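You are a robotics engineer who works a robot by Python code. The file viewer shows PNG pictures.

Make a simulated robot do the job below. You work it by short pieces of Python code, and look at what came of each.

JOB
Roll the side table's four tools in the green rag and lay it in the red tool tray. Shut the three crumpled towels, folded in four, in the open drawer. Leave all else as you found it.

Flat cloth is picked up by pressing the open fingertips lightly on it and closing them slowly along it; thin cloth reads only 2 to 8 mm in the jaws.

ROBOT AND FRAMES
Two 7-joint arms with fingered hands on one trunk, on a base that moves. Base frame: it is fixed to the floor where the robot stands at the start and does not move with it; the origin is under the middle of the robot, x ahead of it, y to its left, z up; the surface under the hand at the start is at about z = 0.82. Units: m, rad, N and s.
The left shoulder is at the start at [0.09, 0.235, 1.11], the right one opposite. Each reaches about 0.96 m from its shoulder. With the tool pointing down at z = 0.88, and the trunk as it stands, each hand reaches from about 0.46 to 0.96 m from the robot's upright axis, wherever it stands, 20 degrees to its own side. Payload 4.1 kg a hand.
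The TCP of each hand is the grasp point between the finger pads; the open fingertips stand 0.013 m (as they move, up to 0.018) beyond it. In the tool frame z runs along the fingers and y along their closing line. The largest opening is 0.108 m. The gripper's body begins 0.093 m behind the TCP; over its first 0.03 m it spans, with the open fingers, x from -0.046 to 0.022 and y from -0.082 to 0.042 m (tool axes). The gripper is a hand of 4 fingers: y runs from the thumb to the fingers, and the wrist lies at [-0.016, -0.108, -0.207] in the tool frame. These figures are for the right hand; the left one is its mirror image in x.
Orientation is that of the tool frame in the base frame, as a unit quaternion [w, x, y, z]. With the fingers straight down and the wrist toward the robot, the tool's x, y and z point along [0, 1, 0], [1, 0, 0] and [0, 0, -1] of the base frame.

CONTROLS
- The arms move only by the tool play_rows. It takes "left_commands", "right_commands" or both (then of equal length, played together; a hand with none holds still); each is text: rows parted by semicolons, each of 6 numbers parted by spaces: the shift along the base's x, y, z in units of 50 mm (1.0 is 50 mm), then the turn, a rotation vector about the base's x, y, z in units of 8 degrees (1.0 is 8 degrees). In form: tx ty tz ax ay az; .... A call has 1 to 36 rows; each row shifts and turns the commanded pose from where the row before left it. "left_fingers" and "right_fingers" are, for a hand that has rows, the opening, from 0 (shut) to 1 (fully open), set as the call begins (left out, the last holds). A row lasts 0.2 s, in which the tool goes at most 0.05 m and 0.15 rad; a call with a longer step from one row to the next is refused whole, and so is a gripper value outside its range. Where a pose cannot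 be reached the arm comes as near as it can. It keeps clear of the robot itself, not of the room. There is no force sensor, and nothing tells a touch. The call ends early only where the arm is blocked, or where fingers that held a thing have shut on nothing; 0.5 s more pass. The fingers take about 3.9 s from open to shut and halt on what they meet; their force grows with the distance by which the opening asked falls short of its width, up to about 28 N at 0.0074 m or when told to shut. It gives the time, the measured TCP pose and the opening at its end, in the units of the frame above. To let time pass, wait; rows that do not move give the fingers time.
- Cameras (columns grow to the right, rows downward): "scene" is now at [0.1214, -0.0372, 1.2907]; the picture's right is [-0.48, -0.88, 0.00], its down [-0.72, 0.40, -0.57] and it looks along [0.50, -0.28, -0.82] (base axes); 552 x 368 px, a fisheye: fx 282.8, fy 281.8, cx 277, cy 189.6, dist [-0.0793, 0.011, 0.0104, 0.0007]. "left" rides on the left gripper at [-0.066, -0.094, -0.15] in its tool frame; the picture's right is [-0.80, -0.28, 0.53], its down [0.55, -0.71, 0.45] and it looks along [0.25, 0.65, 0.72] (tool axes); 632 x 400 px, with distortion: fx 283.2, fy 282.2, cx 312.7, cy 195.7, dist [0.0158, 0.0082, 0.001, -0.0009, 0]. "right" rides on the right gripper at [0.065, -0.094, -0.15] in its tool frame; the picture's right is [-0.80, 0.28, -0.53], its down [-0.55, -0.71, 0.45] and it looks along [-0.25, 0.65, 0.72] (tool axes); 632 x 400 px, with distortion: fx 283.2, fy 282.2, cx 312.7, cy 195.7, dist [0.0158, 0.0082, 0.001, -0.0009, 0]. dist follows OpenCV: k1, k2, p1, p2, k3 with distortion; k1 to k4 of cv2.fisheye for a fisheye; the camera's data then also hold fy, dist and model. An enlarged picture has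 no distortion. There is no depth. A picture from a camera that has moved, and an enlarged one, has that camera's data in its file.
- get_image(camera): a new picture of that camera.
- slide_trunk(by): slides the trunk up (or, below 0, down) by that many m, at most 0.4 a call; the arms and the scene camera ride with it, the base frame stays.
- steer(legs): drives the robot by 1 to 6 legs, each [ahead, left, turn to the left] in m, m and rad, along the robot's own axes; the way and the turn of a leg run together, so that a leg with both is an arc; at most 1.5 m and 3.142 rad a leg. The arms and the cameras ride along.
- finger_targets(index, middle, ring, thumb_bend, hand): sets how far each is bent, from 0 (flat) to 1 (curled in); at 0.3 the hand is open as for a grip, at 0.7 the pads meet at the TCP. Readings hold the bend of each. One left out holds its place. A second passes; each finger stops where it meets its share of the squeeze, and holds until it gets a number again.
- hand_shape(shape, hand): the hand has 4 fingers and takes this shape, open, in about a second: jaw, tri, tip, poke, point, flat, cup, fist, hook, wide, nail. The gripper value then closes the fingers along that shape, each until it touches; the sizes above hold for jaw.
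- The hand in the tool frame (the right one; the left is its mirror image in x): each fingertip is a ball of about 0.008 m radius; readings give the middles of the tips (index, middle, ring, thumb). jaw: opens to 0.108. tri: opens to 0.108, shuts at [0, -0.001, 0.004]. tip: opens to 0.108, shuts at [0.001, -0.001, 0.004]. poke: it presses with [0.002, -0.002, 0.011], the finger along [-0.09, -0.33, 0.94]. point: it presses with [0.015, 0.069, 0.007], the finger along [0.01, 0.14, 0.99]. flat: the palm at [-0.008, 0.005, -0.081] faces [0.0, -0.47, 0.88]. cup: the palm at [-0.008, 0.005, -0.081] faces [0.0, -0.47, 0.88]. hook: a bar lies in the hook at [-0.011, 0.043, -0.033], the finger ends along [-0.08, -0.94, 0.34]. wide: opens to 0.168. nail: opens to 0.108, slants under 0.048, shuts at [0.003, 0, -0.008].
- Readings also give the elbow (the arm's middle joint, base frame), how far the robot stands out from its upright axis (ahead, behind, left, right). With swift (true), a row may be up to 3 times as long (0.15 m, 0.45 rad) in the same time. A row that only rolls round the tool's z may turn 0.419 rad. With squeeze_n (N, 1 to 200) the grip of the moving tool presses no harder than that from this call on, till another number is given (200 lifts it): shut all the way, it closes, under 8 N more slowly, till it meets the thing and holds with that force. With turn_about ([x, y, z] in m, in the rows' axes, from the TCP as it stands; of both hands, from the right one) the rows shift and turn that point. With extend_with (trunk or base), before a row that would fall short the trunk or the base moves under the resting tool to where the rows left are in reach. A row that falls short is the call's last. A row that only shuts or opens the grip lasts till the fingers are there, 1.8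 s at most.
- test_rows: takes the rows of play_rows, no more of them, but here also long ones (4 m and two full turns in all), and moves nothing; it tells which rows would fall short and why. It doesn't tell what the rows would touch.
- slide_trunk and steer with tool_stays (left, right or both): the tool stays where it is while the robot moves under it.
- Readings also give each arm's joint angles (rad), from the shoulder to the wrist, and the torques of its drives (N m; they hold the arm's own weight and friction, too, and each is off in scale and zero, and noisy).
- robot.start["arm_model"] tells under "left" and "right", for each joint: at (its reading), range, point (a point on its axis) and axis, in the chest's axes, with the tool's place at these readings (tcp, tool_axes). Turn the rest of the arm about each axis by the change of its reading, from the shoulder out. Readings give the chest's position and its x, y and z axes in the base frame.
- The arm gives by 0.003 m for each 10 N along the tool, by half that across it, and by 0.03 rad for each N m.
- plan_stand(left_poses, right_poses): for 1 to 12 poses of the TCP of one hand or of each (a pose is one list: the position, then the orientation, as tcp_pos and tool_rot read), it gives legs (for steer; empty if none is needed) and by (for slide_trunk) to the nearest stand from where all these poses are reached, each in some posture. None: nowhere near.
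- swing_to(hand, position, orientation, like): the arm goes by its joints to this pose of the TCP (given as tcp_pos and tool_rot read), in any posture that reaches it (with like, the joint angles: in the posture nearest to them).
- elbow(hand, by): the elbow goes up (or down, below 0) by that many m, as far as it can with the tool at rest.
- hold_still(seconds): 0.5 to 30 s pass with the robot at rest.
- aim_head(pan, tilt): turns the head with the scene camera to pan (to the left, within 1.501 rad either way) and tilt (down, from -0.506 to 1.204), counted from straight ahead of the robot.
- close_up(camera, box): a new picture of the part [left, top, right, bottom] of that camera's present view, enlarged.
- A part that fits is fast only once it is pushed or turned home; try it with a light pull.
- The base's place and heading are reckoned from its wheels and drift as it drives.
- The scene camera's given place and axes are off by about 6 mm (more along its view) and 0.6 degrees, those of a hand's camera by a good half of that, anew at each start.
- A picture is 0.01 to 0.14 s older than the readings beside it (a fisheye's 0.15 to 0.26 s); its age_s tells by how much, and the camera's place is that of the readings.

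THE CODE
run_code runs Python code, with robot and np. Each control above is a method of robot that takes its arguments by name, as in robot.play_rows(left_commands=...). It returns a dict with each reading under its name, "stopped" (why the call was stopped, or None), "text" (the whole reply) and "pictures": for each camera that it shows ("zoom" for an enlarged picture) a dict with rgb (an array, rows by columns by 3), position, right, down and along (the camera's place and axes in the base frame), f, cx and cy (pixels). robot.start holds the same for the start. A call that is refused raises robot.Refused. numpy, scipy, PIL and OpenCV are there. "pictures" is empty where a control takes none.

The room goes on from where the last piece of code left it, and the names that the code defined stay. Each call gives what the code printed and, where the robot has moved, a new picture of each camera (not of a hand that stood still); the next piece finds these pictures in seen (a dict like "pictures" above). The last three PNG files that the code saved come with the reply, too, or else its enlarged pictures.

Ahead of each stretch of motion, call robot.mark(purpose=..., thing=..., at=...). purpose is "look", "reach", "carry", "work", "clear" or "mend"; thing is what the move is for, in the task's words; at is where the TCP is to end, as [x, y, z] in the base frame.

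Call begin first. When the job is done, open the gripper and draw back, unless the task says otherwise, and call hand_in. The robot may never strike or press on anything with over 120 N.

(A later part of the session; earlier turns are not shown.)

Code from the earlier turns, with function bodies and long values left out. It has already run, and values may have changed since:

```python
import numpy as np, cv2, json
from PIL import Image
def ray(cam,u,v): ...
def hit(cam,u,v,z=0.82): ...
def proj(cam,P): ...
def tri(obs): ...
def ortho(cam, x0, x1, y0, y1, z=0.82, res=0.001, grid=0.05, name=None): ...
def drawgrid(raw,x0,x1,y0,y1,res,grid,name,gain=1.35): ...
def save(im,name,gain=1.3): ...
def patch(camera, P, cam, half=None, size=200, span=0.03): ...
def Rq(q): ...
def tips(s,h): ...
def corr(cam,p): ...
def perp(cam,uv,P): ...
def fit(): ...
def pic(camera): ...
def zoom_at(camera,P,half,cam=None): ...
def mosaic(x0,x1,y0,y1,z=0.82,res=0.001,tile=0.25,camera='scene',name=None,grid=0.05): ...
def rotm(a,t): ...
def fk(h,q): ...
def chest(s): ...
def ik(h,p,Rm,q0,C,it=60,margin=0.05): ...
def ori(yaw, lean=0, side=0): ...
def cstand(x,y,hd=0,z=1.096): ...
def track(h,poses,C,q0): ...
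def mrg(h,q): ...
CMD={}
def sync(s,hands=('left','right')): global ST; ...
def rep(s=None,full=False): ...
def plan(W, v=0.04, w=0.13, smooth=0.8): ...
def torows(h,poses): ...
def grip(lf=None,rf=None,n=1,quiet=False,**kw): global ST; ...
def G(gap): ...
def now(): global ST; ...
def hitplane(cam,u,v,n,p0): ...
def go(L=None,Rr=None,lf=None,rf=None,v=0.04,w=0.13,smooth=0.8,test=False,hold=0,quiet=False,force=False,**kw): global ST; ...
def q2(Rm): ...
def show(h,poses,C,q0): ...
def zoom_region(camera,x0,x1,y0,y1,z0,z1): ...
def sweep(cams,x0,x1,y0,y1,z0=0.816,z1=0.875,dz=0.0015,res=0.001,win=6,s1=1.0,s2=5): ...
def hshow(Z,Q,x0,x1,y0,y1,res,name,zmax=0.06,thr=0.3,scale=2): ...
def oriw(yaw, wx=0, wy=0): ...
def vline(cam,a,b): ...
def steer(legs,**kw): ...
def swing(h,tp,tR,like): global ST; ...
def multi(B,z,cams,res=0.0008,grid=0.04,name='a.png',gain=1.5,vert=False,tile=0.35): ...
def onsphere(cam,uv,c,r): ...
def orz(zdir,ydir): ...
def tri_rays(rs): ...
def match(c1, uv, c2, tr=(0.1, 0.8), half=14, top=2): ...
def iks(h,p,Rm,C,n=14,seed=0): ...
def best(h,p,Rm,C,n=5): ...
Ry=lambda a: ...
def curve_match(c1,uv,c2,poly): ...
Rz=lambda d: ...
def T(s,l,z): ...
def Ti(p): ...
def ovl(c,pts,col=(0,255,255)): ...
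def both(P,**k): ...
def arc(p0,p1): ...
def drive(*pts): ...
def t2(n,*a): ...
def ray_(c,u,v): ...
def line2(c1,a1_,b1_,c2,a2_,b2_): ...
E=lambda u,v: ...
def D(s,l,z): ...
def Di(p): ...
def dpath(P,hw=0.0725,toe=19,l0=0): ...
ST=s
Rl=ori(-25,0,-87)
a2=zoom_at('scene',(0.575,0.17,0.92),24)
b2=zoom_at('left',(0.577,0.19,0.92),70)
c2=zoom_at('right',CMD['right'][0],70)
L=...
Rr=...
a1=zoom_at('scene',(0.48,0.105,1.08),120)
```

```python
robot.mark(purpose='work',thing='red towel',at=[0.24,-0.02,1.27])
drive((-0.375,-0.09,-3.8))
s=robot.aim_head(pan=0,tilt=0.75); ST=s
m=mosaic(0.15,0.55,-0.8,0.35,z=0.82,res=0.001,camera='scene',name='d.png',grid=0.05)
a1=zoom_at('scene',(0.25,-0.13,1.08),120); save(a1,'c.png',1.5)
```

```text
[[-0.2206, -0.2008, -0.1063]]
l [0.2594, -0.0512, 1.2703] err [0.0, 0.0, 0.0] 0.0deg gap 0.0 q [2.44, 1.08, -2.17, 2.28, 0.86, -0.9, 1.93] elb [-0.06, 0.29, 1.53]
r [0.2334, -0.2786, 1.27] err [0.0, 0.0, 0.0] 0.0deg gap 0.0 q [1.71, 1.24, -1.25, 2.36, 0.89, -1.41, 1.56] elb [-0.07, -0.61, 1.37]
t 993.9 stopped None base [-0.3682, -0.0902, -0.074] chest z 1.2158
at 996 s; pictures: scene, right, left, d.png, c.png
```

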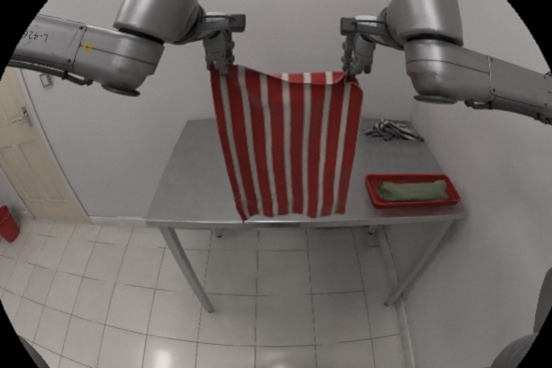

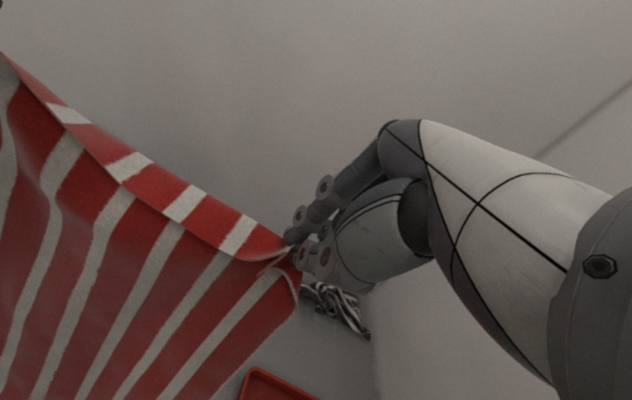

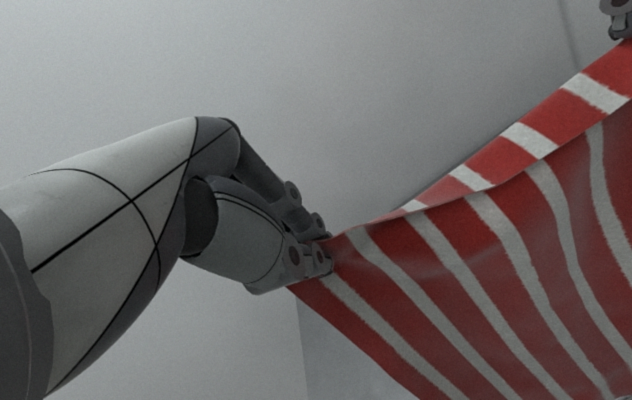

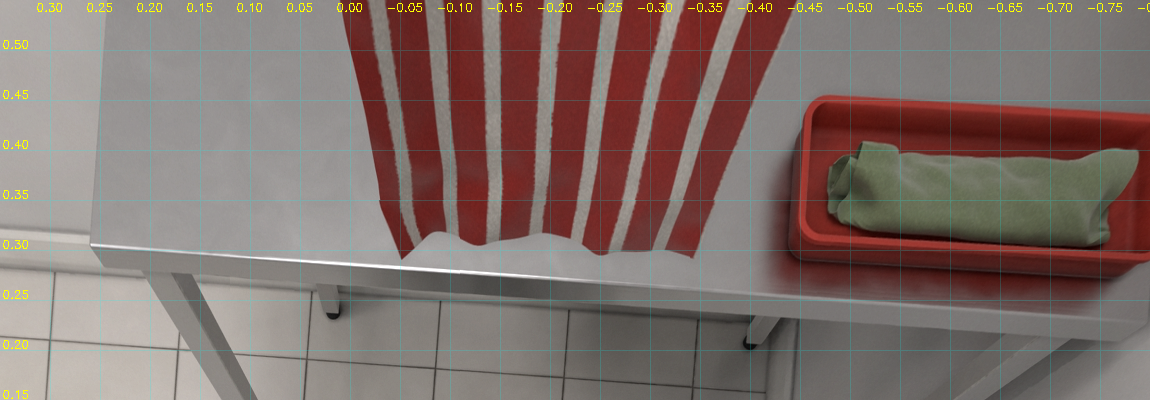

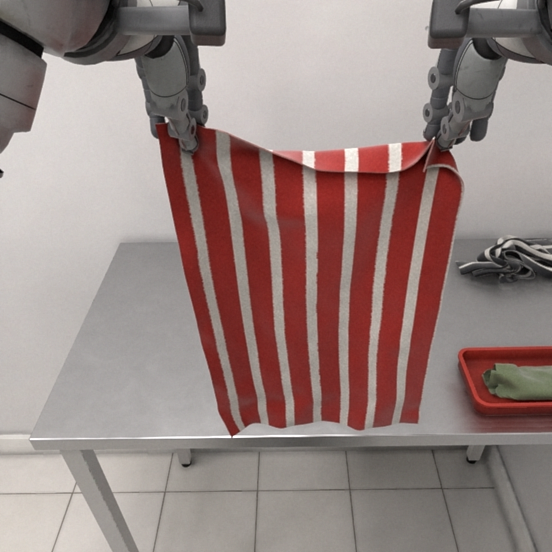

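```python
TH=-4.3; TO=np.array([0.279,-0.10]); TA=np.array([np.cos(np.radians(TH)),np.sin(np.radians(TH))]); TB=np.array([-TA[1],TA[0]])
robot.mark(purpose='work',thing='red towel',at=T(0.29,0.119,0.99).round(3).tolist())
P0=[(-0.065,1.22,22),(-0.072,1.135,18)]
go([(T(s_,0.119,z),ori(TH-3,l)) for s_,z,l in P0],[(T(s_,-0.119,z),ori(TH+3,l)) for s_,z,l in P0],v=0.028,hold=2)
bt=zoom_at('scene',T(-0.05,0,0.92),90); save(bt,'d.png',1.6)
cl=pic('left'); cr=pic('right')
```

```text
l [0.2161, 0.0239, 1.1355] err [-0.0, -0.2, 0.5] 0.2deg gap 0.0 q [2.18, 1.21, -2.23, 2.5, 0.55, -1.07, 2.08] elb [-0.03, 0.36, 1.46]
r [0.1977, -0.2124, 1.1353] err [-0.6, 0.9, 0.3] 0.1deg gap 0.0 q [1.58, 1.02, -1.41, 2.47, 0.7, -1.57, 1.81] elb [-0.0, -0.56, 1.31]
t 999.0 stopped None base [-0.3681, -0.0901, -0.072] chest z 1.2153
at 999 s; pictures: scene, right, left, d.png
```

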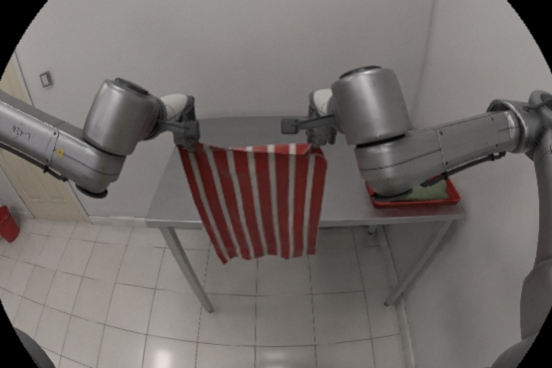

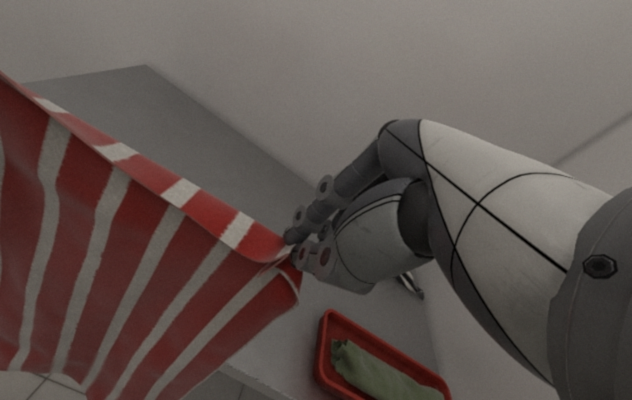

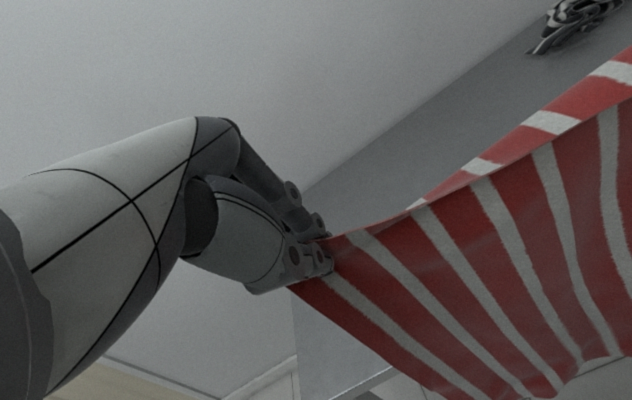

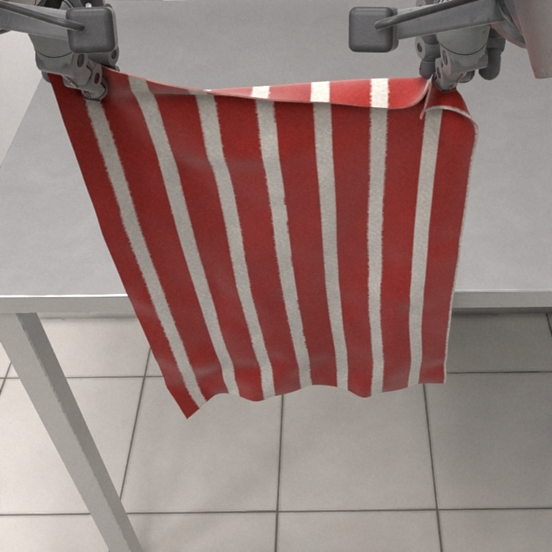

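```python
P=[(-0.02,1.105,24),(0.06,1.075,28),(0.15,1.04,32),(0.24,1.0,34),(0.285,0.99,35)]
L=[(T(s_+0.004*min(1,i/3),0.118,z+0.004),ori(TH-3,l)) for i,(s_,z,l) in enumerate(P)]
Rr=[(T(s_,-0.118,z),ori(TH+3,l)) for i,(s_,z,l) in enumerate(P)]
go(L,Rr,v=0.028,hold=1)
def tmos(s0,s1,l0,l1,z=0.823,res=0.0006,camera='scene',name='c.png',grid=0.04):
    c=T((s0+s1)/2,(l0+l1)/2,z); cam=zoom_region(camera,c[0]-(s1-s0)/2-0.02,c[0]+(s1-s0)/2+0.02,c[1]-(l1-l0)/2-0.02,c[1]+(l1-l0)/2+0.02,z,z)
    S,Lm=np.meshgrid(np.arange(s1,s0,-res),np.arange(l1,l0,-res),indexing='ij')
    Pw=np.stack([TO[0]+S*TA[0]+Lm*TB[0],TO[1]+S*TA[1]+Lm*TB[1],np.full_like(S,z)],-1).reshape(-1,3)
    uv=proj(cam,Pw).reshape(*S.shape,2).astype(np.float32)
    im=np.clip(cv2.remap(cam['rgb'],uv[...,0],uv[...,1],cv2.INTER_CUBIC).astype(float)*1.5,0,255).astype(np.uint8)
    ov=im.copy()
    for s_ in np.arange(np.ceil(s0/grid)*grid,s1,grid):
        r=int((s1-s_)/res); cv2.line(ov,(0,r),(im.shape[1],r),(0,255,255),1); cv2.putText(im,'%.2f'%s_,(2,r-2),0,0.4,(255,255,0),1); cv2.putText(ov,'%.2f'%s_,(2,r-2),0,0.4,(255,255,0),1)
    for l_ in np.arange(np.ceil(l0/grid)*grid,l1,grid):
        c_=int((l1-l_)/res); cv2.line(ov,(c_,0),(c_,im.shape[0]),(0,255,255),1); cv2.putText(im,'%.2f'%l_,(c_+2,12),0,0.4,(255,255,0),1); cv2.putText(ov,'%.2f'%l_,(c_+2,12),0,0.4,(255,255,0),1)
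    Image.fromarray(cv2.addWeighted(im,0.75,ov,0.25,0)).save(name); return cam
cm=tmos(-0.04,0.30,-0.2,0.2)
```

```text
l [0.5755, -0.0047, 0.9947] err [-0.5, -0.7, 0.7] 0.3deg gap 0.0 q [1.51, 0.65, -2.0, 1.08, 0.02, -0.54, 2.24] elb [0.11, 0.22, 1.23]
r [0.5539, -0.238, 0.9906] err [-0.5, 1.0, 0.6] 0.3deg gap 0.0 q [1.32, 0.53, -1.56, 1.05, 0.07, -0.69, 1.78] elb [0.06, -0.44, 1.16]
t 1004.1 stopped None base [-0.3681, -0.0901, -0.072] chest z 1.2167
at 1004 s; pictures: scene, right, left, c.png
```

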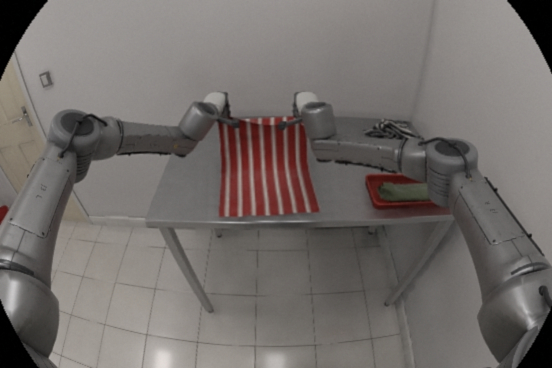

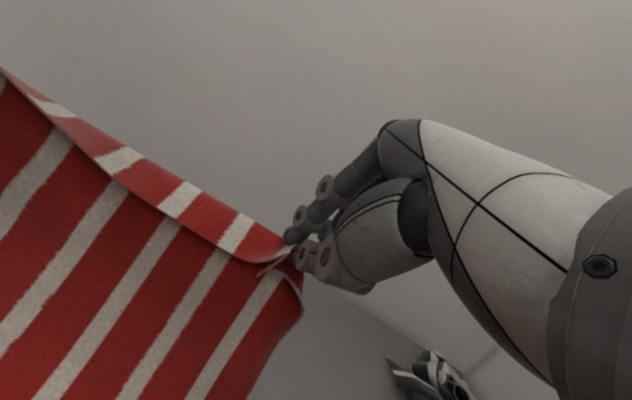

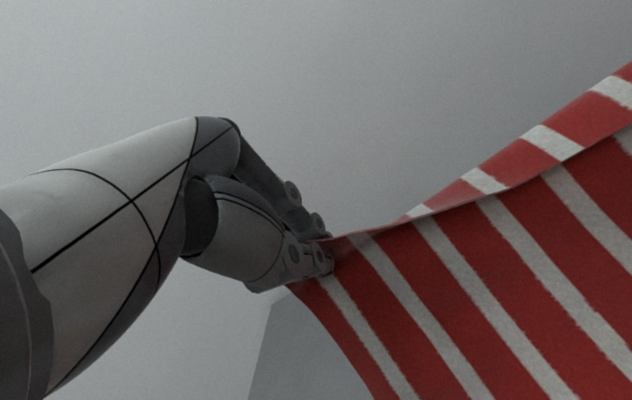

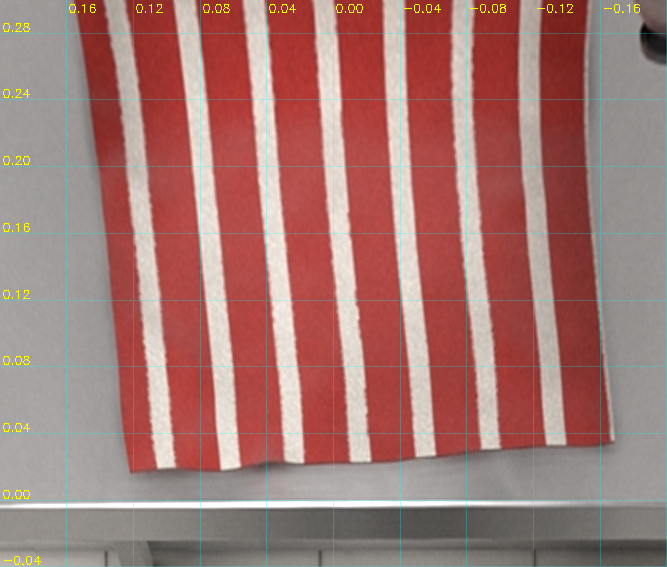

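```python
robot.mark(purpose='work',thing='red towel',at=T(0.037,0.104,0.85).round(3).tolist())
PL=[(0.22,0.116,1.002),(0.14,0.111,0.985),(0.08,0.107,0.94),(0.048,0.105,0.89),(0.04,0.104,0.875)]
PR=[(0.225,-0.119,0.985),(0.155,-0.124,0.968),(0.105,-0.127,0.928),(0.075,-0.129,0.888),(0.068,-0.13,0.875)]
L=[(T(*p),ori(TH+2,35)) for p in PL]; Rr=[(T(*p),ori(TH+y,l)) for p,y,l in zip(PR,(14,28,42,52,55),(32,27,20,14,12))]
go(L,Rr,v=0.025,w=0.11,hold=1)
cm=tmos(-0.04,0.28,-0.2,0.2,z=0.826)
bl=zoom_at('left',T(0.05,-0.04,0.85),130); br=zoom_at('right',T(0.06,-0.06,0.85),150); save([bl,br],'d.png',1.7)
```

```text
l [0.3262, 0.0005, 0.8757] err [-0.5, -0.2, 0.7] 0.2deg gap 0.0 q [1.39, 0.78, -2.14, 1.89, -0.18, -1.36, 2.4] elb [0.09, 0.28, 1.2]
r [0.3356, -0.2337, 0.8759] err [-1.5, 1.0, 0.9] 0.3deg gap 0.0 q [1.41, 0.88, -1.95, 1.52, 0.12, 0.06, 1.49] elb [0.02, -0.55, 1.22]
t 1008.6 stopped None base [-0.3681, -0.0901, -0.072] chest z 1.2137
at 1009 s; pictures: scene, right, left, c.png, d.png
```

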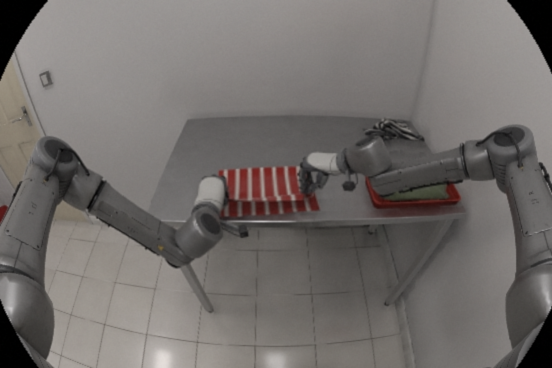

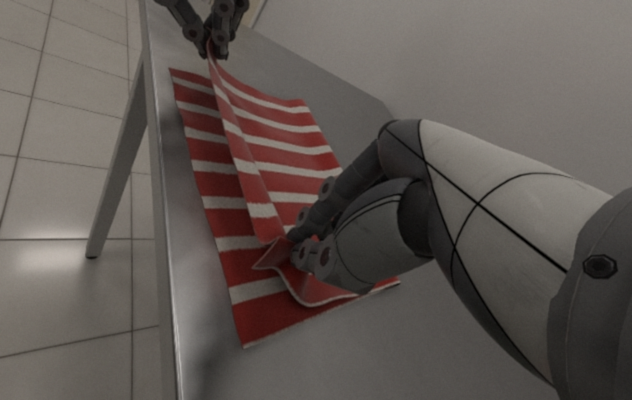

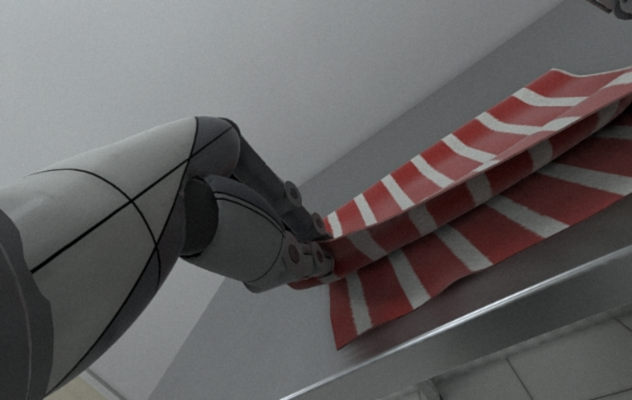

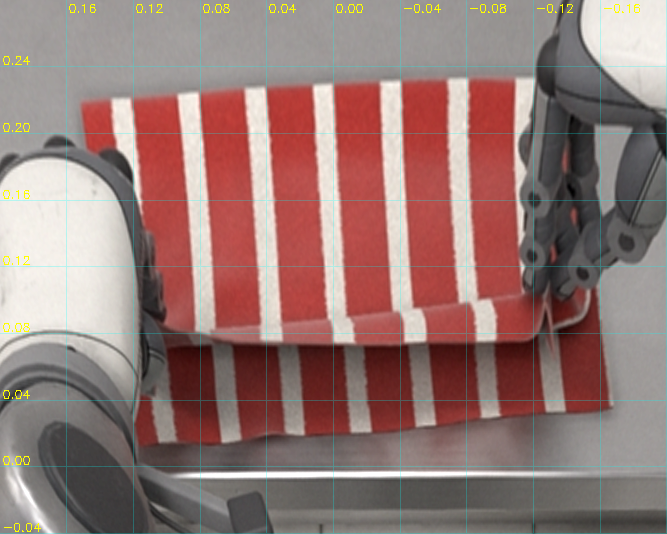

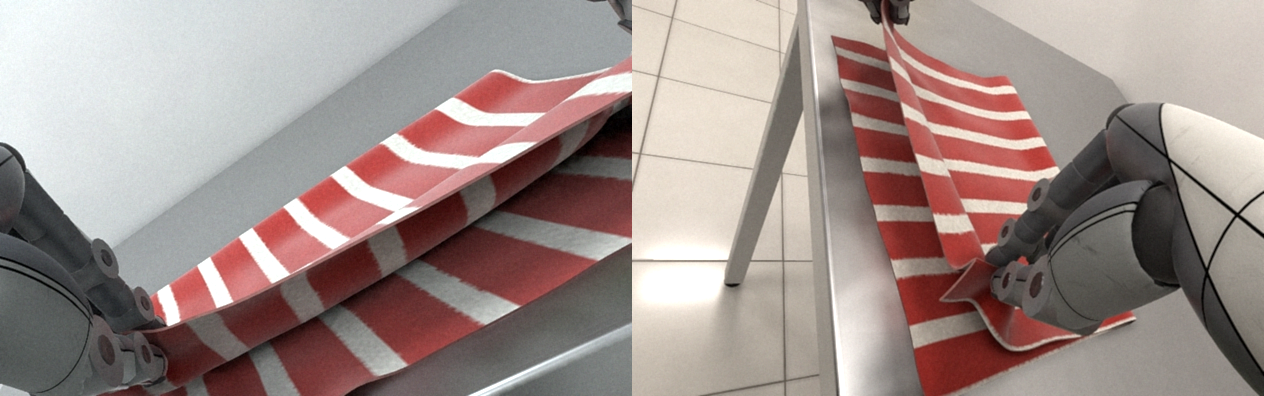

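```python
go([(T(0.038,0.104,0.846),ori(TH+2,35))],[(T(0.064,-0.132,0.8365),ori(TH+55,4))],v=0.012,quiet=True)
robot.mark(purpose='clear',thing='red towel',at=T(0.03,0.12,0.93).round(3).tolist())
grip(lf=G(0.02),rf=G(0.034),quiet=True)
go([(T(0.014,0.104,0.848),ori(TH+2,35)),(T(0.0,0.108,0.872),ori(TH,33)),(T(0.03,0.13,0.935),ori(-25,22))],
   [(T(0.064,-0.132,0.85),ori(TH+55,4)),(T(0.05,-0.145,0.88),ori(TH+48,10)),(T(0.0,-0.20,0.935),ori(25,25))],v=0.02)
cm=tmos(-0.04,0.28,-0.2,0.2,z=0.826)
bl=zoom_at('left',T(0.1,-0.02,0.83),140); br=zoom_at('right',T(0.1,-0.06,0.83),140); save([bl,br],'d.png',1.7)
```

```text
l [0.3182, 0.0274, 0.9353] err [-0.5, 0.0, 0.3] 0.4deg gap 0.0209 q [1.55, 1.09, -2.14, 1.94, -0.26, -0.65, 2.23] elb [0.04, 0.36, 1.29]
r [0.263, -0.2982, 0.9352] err [-1.0, 1.2, 0.2] 0.3deg gap 0.0353 q [1.11, 1.2, -1.64, 2.02, -0.24, -0.55, 1.8] elb [-0.09, -0.65, 1.2]
t 1014.4 stopped None base [-0.3681, -0.0901, -0.072] chest z 1.2149
at 1014 s; pictures: scene, right, left, c.png, d.png
```

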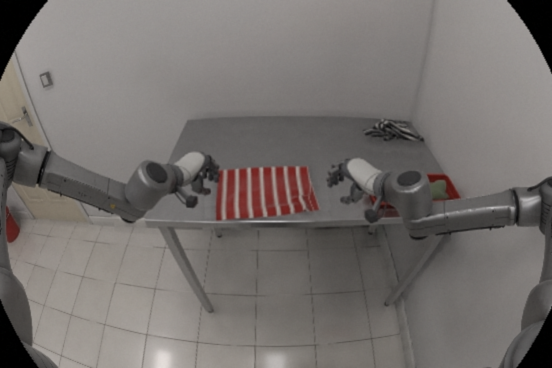

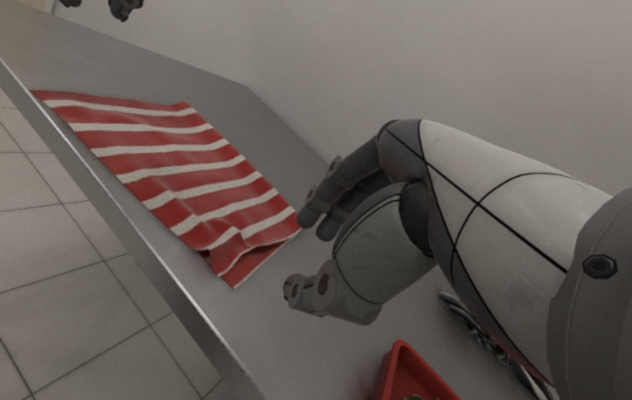

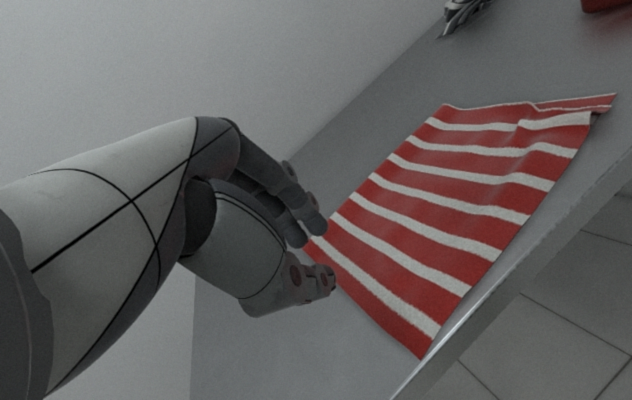

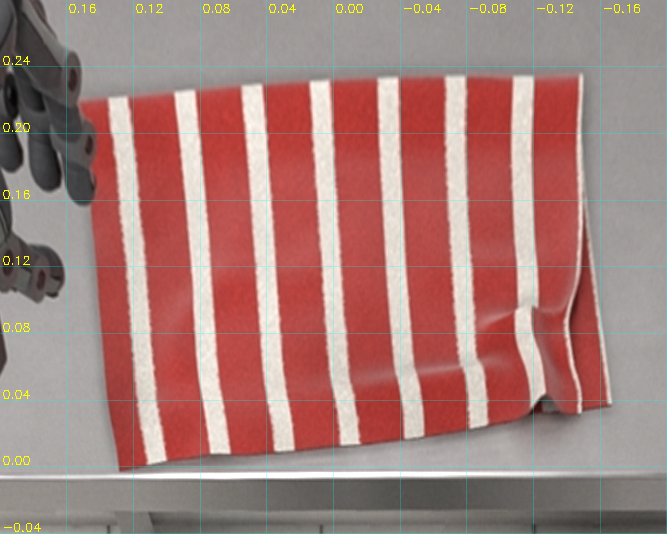

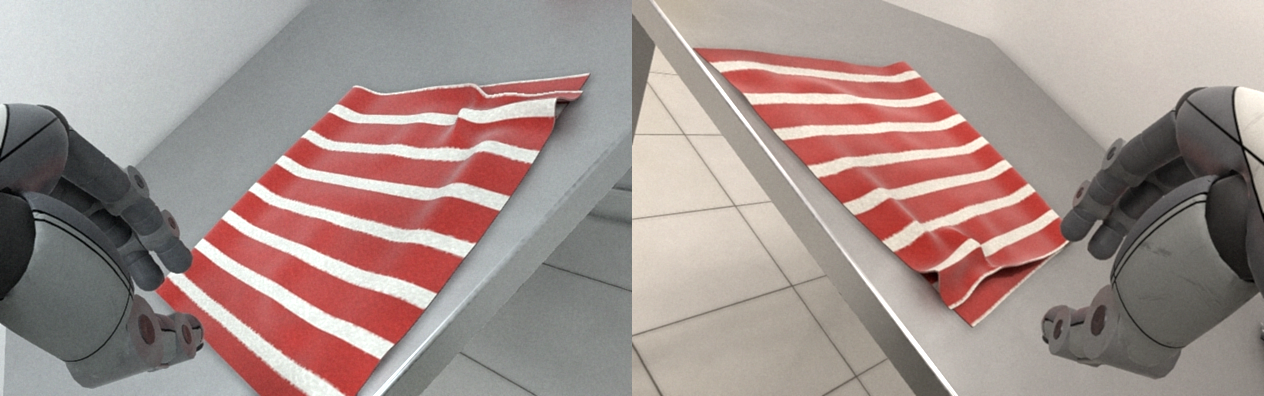

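```python
H0=T(0.122,-0.027,0)[:2]; H1=T(0.116,-0.005,0)[:2]; y0=-66
robot.mark(purpose='reach',thing='red towel',at=[*H0.round(3),0.8305])
go([((0.36,-0.05,0.925),ori(-48,12)),((*H0,0.88),ori(y0,1)),((*H0,0.848),ori(y0,0.5))],
   [(T(-0.02,-0.20,0.935),ori(23,32)),(T(-0.045,-0.20,0.925),ori(21,42)),(T(-0.06,-0.19,0.92),ori(20,47))],lf=G(0.09),v=0.03,w=0.13,quiet=True)
go([((*H0,0.8305),ori(y0,0.5))],v=0.008,hold=1)
robot.mark(purpose='work',thing='red towel',at=[*H1.round(3),0.8305])
ts=np.linspace(0.125,1,8)
go([((*(H0+(H1-H0)*t),0.8305),ori(y0+86*t,0.5)) for t in ts],v=0.02,w=0.08,hold=1)
cm=tmos(-0.10,0.30,-0.2,0.2,z=0.826)
br=zoom_at('right',T(0.05,0,0.83),150); save([br],'d.png',1.6)
```

```text
l [0.3986, -0.1368, 0.8333] err [-0.0, -0.7, 2.8] 0.2deg gap 0.0885 q [1.47, 0.43, -2.13, 0.84, -0.13, 0.48, 1.9] elb [0.12, 0.15, 1.19]
r [0.2035, -0.2836, 0.9201] err [-1.4, 1.4, 0.1] 0.2deg gap 0.0353 q [0.66, 1.13, -1.38, 2.04, -0.95, -0.81, 2.09] elb [-0.15, -0.66, 1.09]
t 1018.7 stopped None base [-0.3681, -0.0901, -0.072] chest z 1.2156
l [0.3947, -0.1138, 0.8334] err [0.4, -0.1, 2.9] 0.2deg gap 0.0604 q [1.63, 0.33, -2.13, 1.34, 1.07, -0.96, 2.14] elb [0.12, 0.1, 1.24]
r [0.2036, -0.2836, 0.9201] err [-1.3, 1.4, 0.1] 0.2deg gap 0.0353 q [0.66, 1.12, -1.38, 2.04, -0.95, -0.81, 2.09] elb [-0.15, -0.66, 1.09]
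t 1023.3 stopped None base [-0.3681, -0.0901, -0.072] chest z 1.2162
at 1023 s; pictures: scene, right, left, c.png, d.png
```

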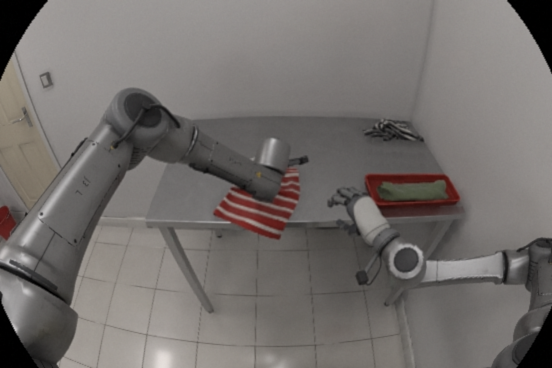

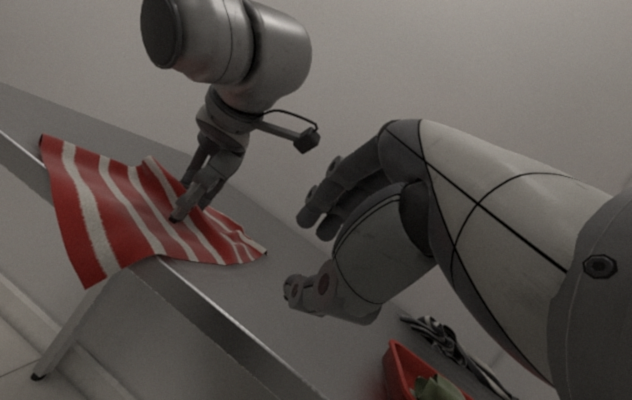

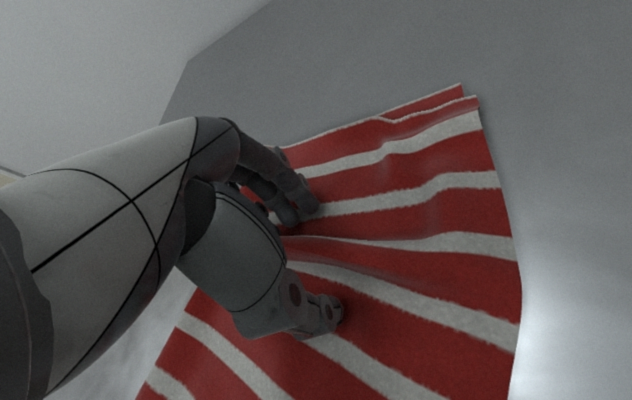

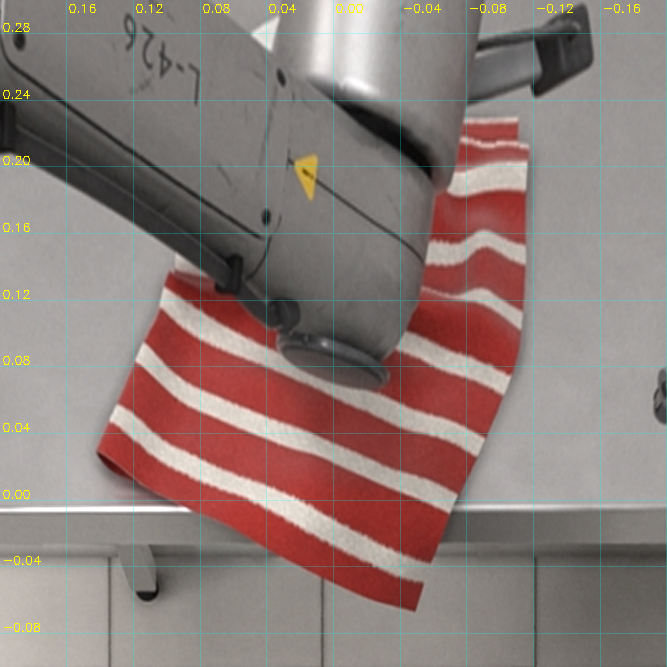

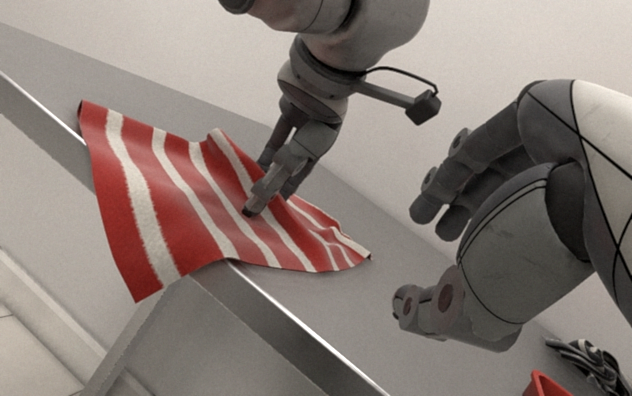

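```python
robot.mark(purpose='mend',thing='red towel',at=[*H1.round(3),0.832])
print(ST['left_fingertips'],ST['left_bend'])
go([((*H1,0.832),ori(20,0.5))],lf=G(0.1),v=0.01,hold=9)
print(ST['left_fingertips'],ST['left_bend'])
cm=tmos(-0.10,0.30,-0.2,0.2,z=0.826)
br=zoom_at('right',T(0.05,0,0.83),150); save([br],'d.png',1.6)
```

```text
[[-0.0095, 0.0374, 0.0042], [0.0101, 0.038, 0.0038], [0.0267, 0.0319, 0.0005], [0.0033, -0.0387, 0.0028]] [0.48, 0.48, 0.52, 0.48]
l [0.3947, -0.1137, 0.8334] err [0.4, -0.0, 1.4] 0.3deg gap 0.0874 q [1.63, 0.33, -2.13, 1.34, 1.07, -0.96, 2.14] elb [0.12, 0.1, 1.24]
r [0.2038, -0.2837, 0.92] err [-1.1, 1.3, 0.0] 0.4deg gap 0.0353 q [0.66, 1.12, -1.38, 2.04, -0.95, -0.81, 2.09] elb [-0.15, -0.66, 1.09]
t 1026.8 stopped None base [-0.3681, -0.0901, -0.072] chest z 1.2162
[[-0.0091, 0.0507, 0.0055], [0.01, 0.0528, 0.0042], [0.0271, 0.0473, -0.0006], [0.0062, -0.0509, 0.0029]] [0.37, 0.37, 0.42, 0.39]
at 1027 s; pictures: scene, left, c.png, d.png
```

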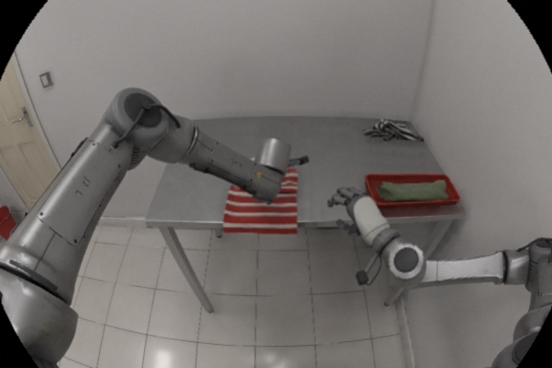

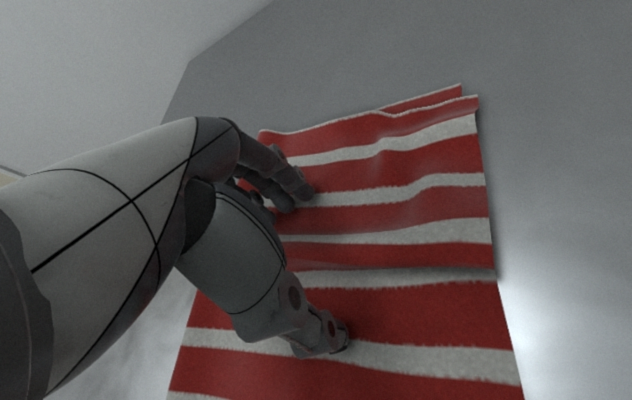

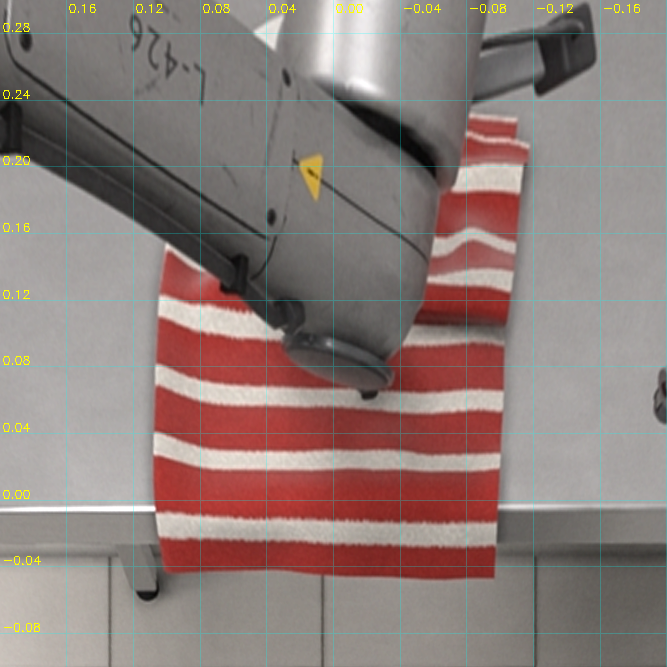

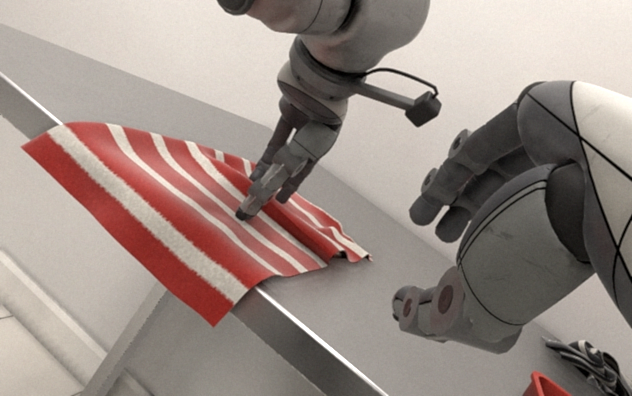

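```python
TO=TO-0.004*TA
robot.mark(purpose='reach',thing='red towel',at=T(-0.018,0.079,0.828).round(3).tolist())
RL=ori(TH,88,-19); RR=ori(TH,88,19)
L=[((*H1,0.868),ori(16,4)),(T(0.04,0.06,0.92),ori(-8,25,-5)),(T(-0.05,0.095,0.90),ori(TH,52,-14)),(T(-0.088,0.085,0.845),ori(TH,76,-19)),(T(-0.08,0.08,0.812),RL)]
Rr=[(T(-0.06,-0.19,0.92),ori(20,47)),(T(-0.07,-0.17,0.91),ori(10,52,8)),(T(-0.085,-0.13,0.885),ori(0,62,15)),(T(-0.09,-0.08,0.845),ori(TH,76,19)),(T(-0.08,-0.06,0.812),RR)]
go(L,Rr,lf=G(0.075),rf=G(0.075),v=0.03,w=0.13,hold=1)
a1=zoom_at('scene',T(0.0,0,0.83),50)
bl=zoom_at('left',T(-0.02,0.0,0.81),120); br=zoom_at('right',T(-0.02,0.0,0.81),120); save([bl,br],'d.png',1.8); save(a1,'c.png',1.5)
```

```text
l [0.2017, -0.0135, 0.8124] err [0.5, 0.4, 0.4] 0.2deg gap 0.0756 q [0.7, 0.6, -1.84, 1.22, -1.51, -1.74, 2.68] elb [-0.02, 0.29, 0.97]
r [0.1897, -0.1524, 0.8115] err [-1.0, 1.1, -0.5] 0.3deg gap 0.0737 q [0.51, 0.44, -1.42, 1.16, -1.82, -1.46, 2.58] elb [-0.13, -0.46, 0.91]
t 1031.3 stopped None base [-0.3681, -0.0901, -0.072] chest z 1.2157
at 1031 s; pictures: scene, right, left, d.png, c.png
```

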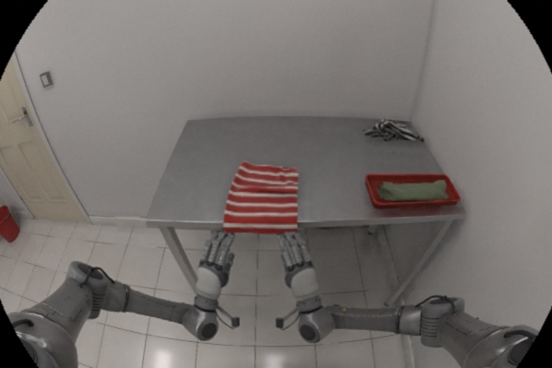

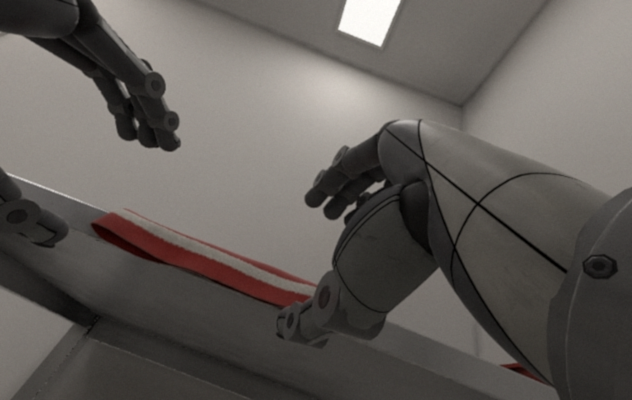

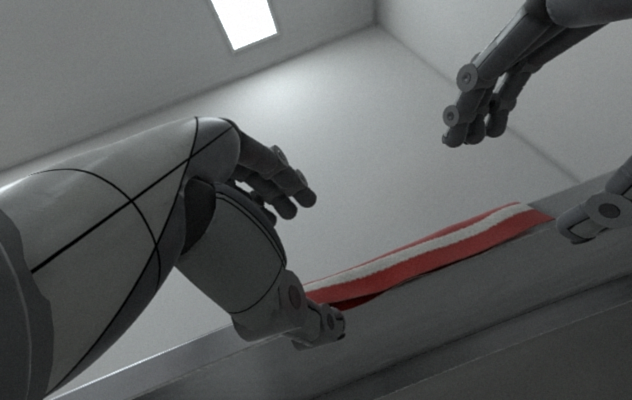

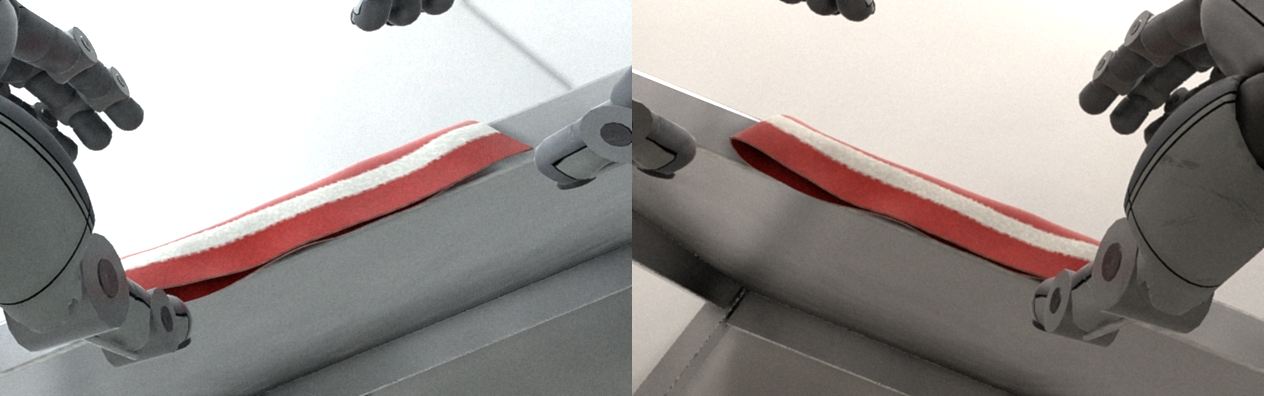

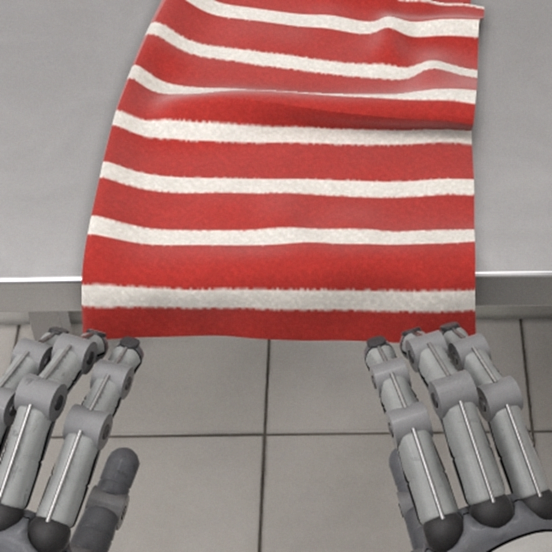

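```python
print('table edge',Ti(hit(a1,20,278,0.82)),Ti(hit(a1,530,273,0.82)),'sides',Ti(hit(a1,83,278,0.826)),Ti(hit(a1,475,272,0.824)))
ll,lr=0.080,-0.058
both([(-0.04,0.811),(0.006,0.811)],lf=G(0.06),rf=G(0.055),v=0.02,quiet=True)
robot.mark(purpose='work',thing='red towel',at=T(-0.016,0.08,0.806).round(3).tolist())
both([(0.006,0.8055)],lf=G(0.03),rf=G(0.03),v=0.003,hold=4,quiet=True)
print([Ti(t) for t in tips(ST,'left')],[Ti(t) for t in tips(ST,'right')])
both([(-0.016,0.8055)],v=0.006,quiet=True)
both([(-0.021,0.818),(-0.033,0.826)],v=0.008)
a1=zoom_at('scene',T(0.0,0,0.83),50)
bl=zoom_at('left',T(-0.03,0.0,0.82),130); br=zoom_at('right',T(-0.03,0.0,0.82),130); save([bl,br],'d.png',1.8); save(a1,'c.png',1.5)
```

```text
table edge [0.0044 0.1416 0.82  ] [ 0.0044 -0.1286  0.82  ] sides [-0.001   0.1068  0.826 ] [ 0.0021 -0.0991  0.824 ]
[array([0.0086, 0.0704, 0.8289]), array([0.0142, 0.0887, 0.8283]), array([0.0156, 0.106 , 0.8283]), array([0.0083, 0.0798, 0.7814])] [array([ 0.0061, -0.0472,  0.8293]), array([ 0.0132, -0.0651,  0.8286]), array([ 0.0151, -0.0831,  0.8287]), array([ 0.0074, -0.0565,  0.7834])]
l [0.2488, -0.0168, 0.826] err [0.7, 0.7, 0.0] 0.3deg gap 0.0289 q [0.75, 0.59, -1.8, 1.15, -1.47, -1.68, 2.74] elb [-0.01, 0.28, 0.98]
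r [0.2374, -0.1535, 0.8261] err [-0.4, 1.6, 0.1] 0.3deg gap 0.03 q [0.57, 0.42, -1.39, 1.09, -1.79, -1.41, 2.64] elb [-0.1, -0.46, 0.92]
t 1039.6 stopped None base [-0.3681, -0.0901, -0.072] chest z 1.2166
at 1040 s; pictures: scene, right, left, d.png, c.png
```

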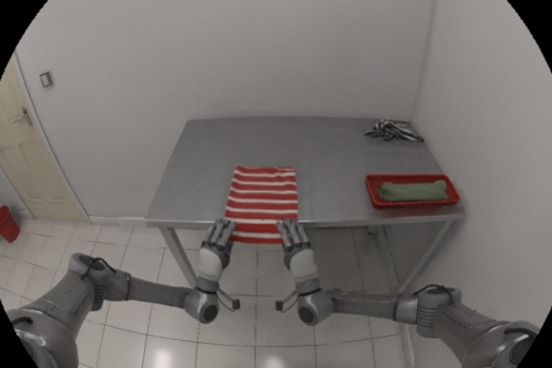

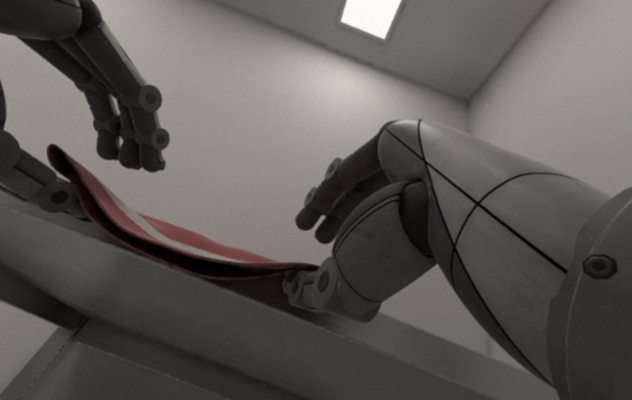

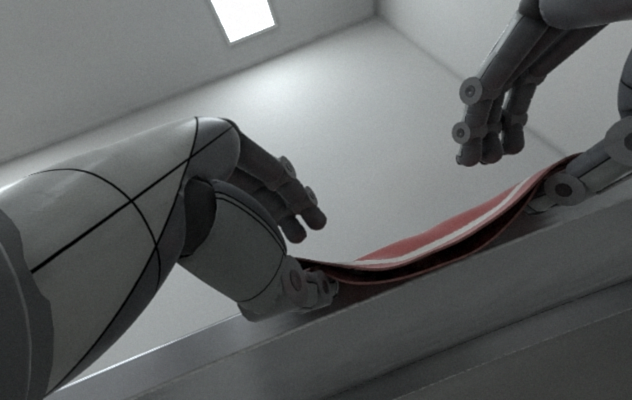

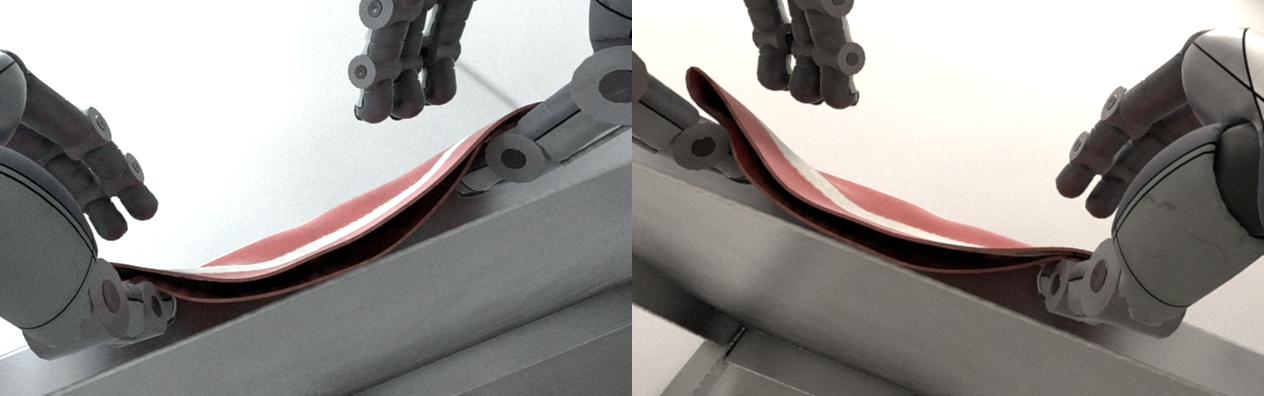

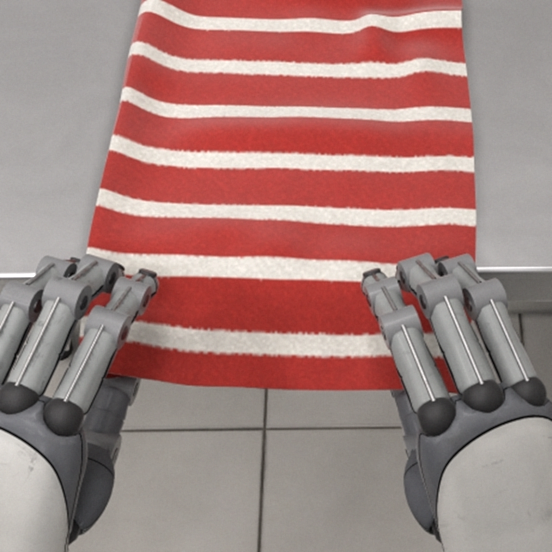

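```python
grip(lf=0,rf=0,squeeze_n=12,quiet=True)
TO=TO+0.004*TA
robot.mark(purpose='work',thing='red towel',at=T(-0.07,0.08,1.03).round(3).tolist())
def tpath(P,ll,lr,toe=19): return [(T(s_,ll,z),ori(TH,l,-toe)) for s_,z,l in P],[(T(s_,lr,z),ori(TH,l,toe)) for s_,z,l in P]
L,Rr=tpath([(-0.044,0.88,75),(-0.055,0.96,52),(-0.066,1.04,34),(-0.072,1.09,24),(-0.070,1.025,22)],0.081,-0.058)
go(L,Rr,v=0.03,w=0.12,smooth=0.5,hold=2)
a1=zoom_at('scene',T(-0.06,0,0.9),70)
bl=zoom_at('left',T(-0.06,0.0,0.92),150); br=zoom_at('right',T(-0.06,0.0,0.92),150); save([bl,br],'d.png',1.7); save(a1,'c.png',1.5)
```

```text
l [0.2155, -0.0136, 1.0254] err [0.2, 0.4, 0.4] 0.1deg gap 0.0 q [1.3, 1.19, -1.68, 2.42, 0.02, -1.12, 2.13] elb [0.01, 0.41, 1.24]
r [0.2043, -0.1513, 1.025] err [-0.5, 1.3, 0.0] 0.2deg gap 0.0 q [0.8, 0.64, -1.02, 2.35, 0.07, -1.54, 1.52] elb [-0.04, -0.52, 1.02]
t 1045.5 stopped None base [-0.3681, -0.0901, -0.072] chest z 1.2142
at 1046 s; pictures: scene, right, left, d.png, c.png
```

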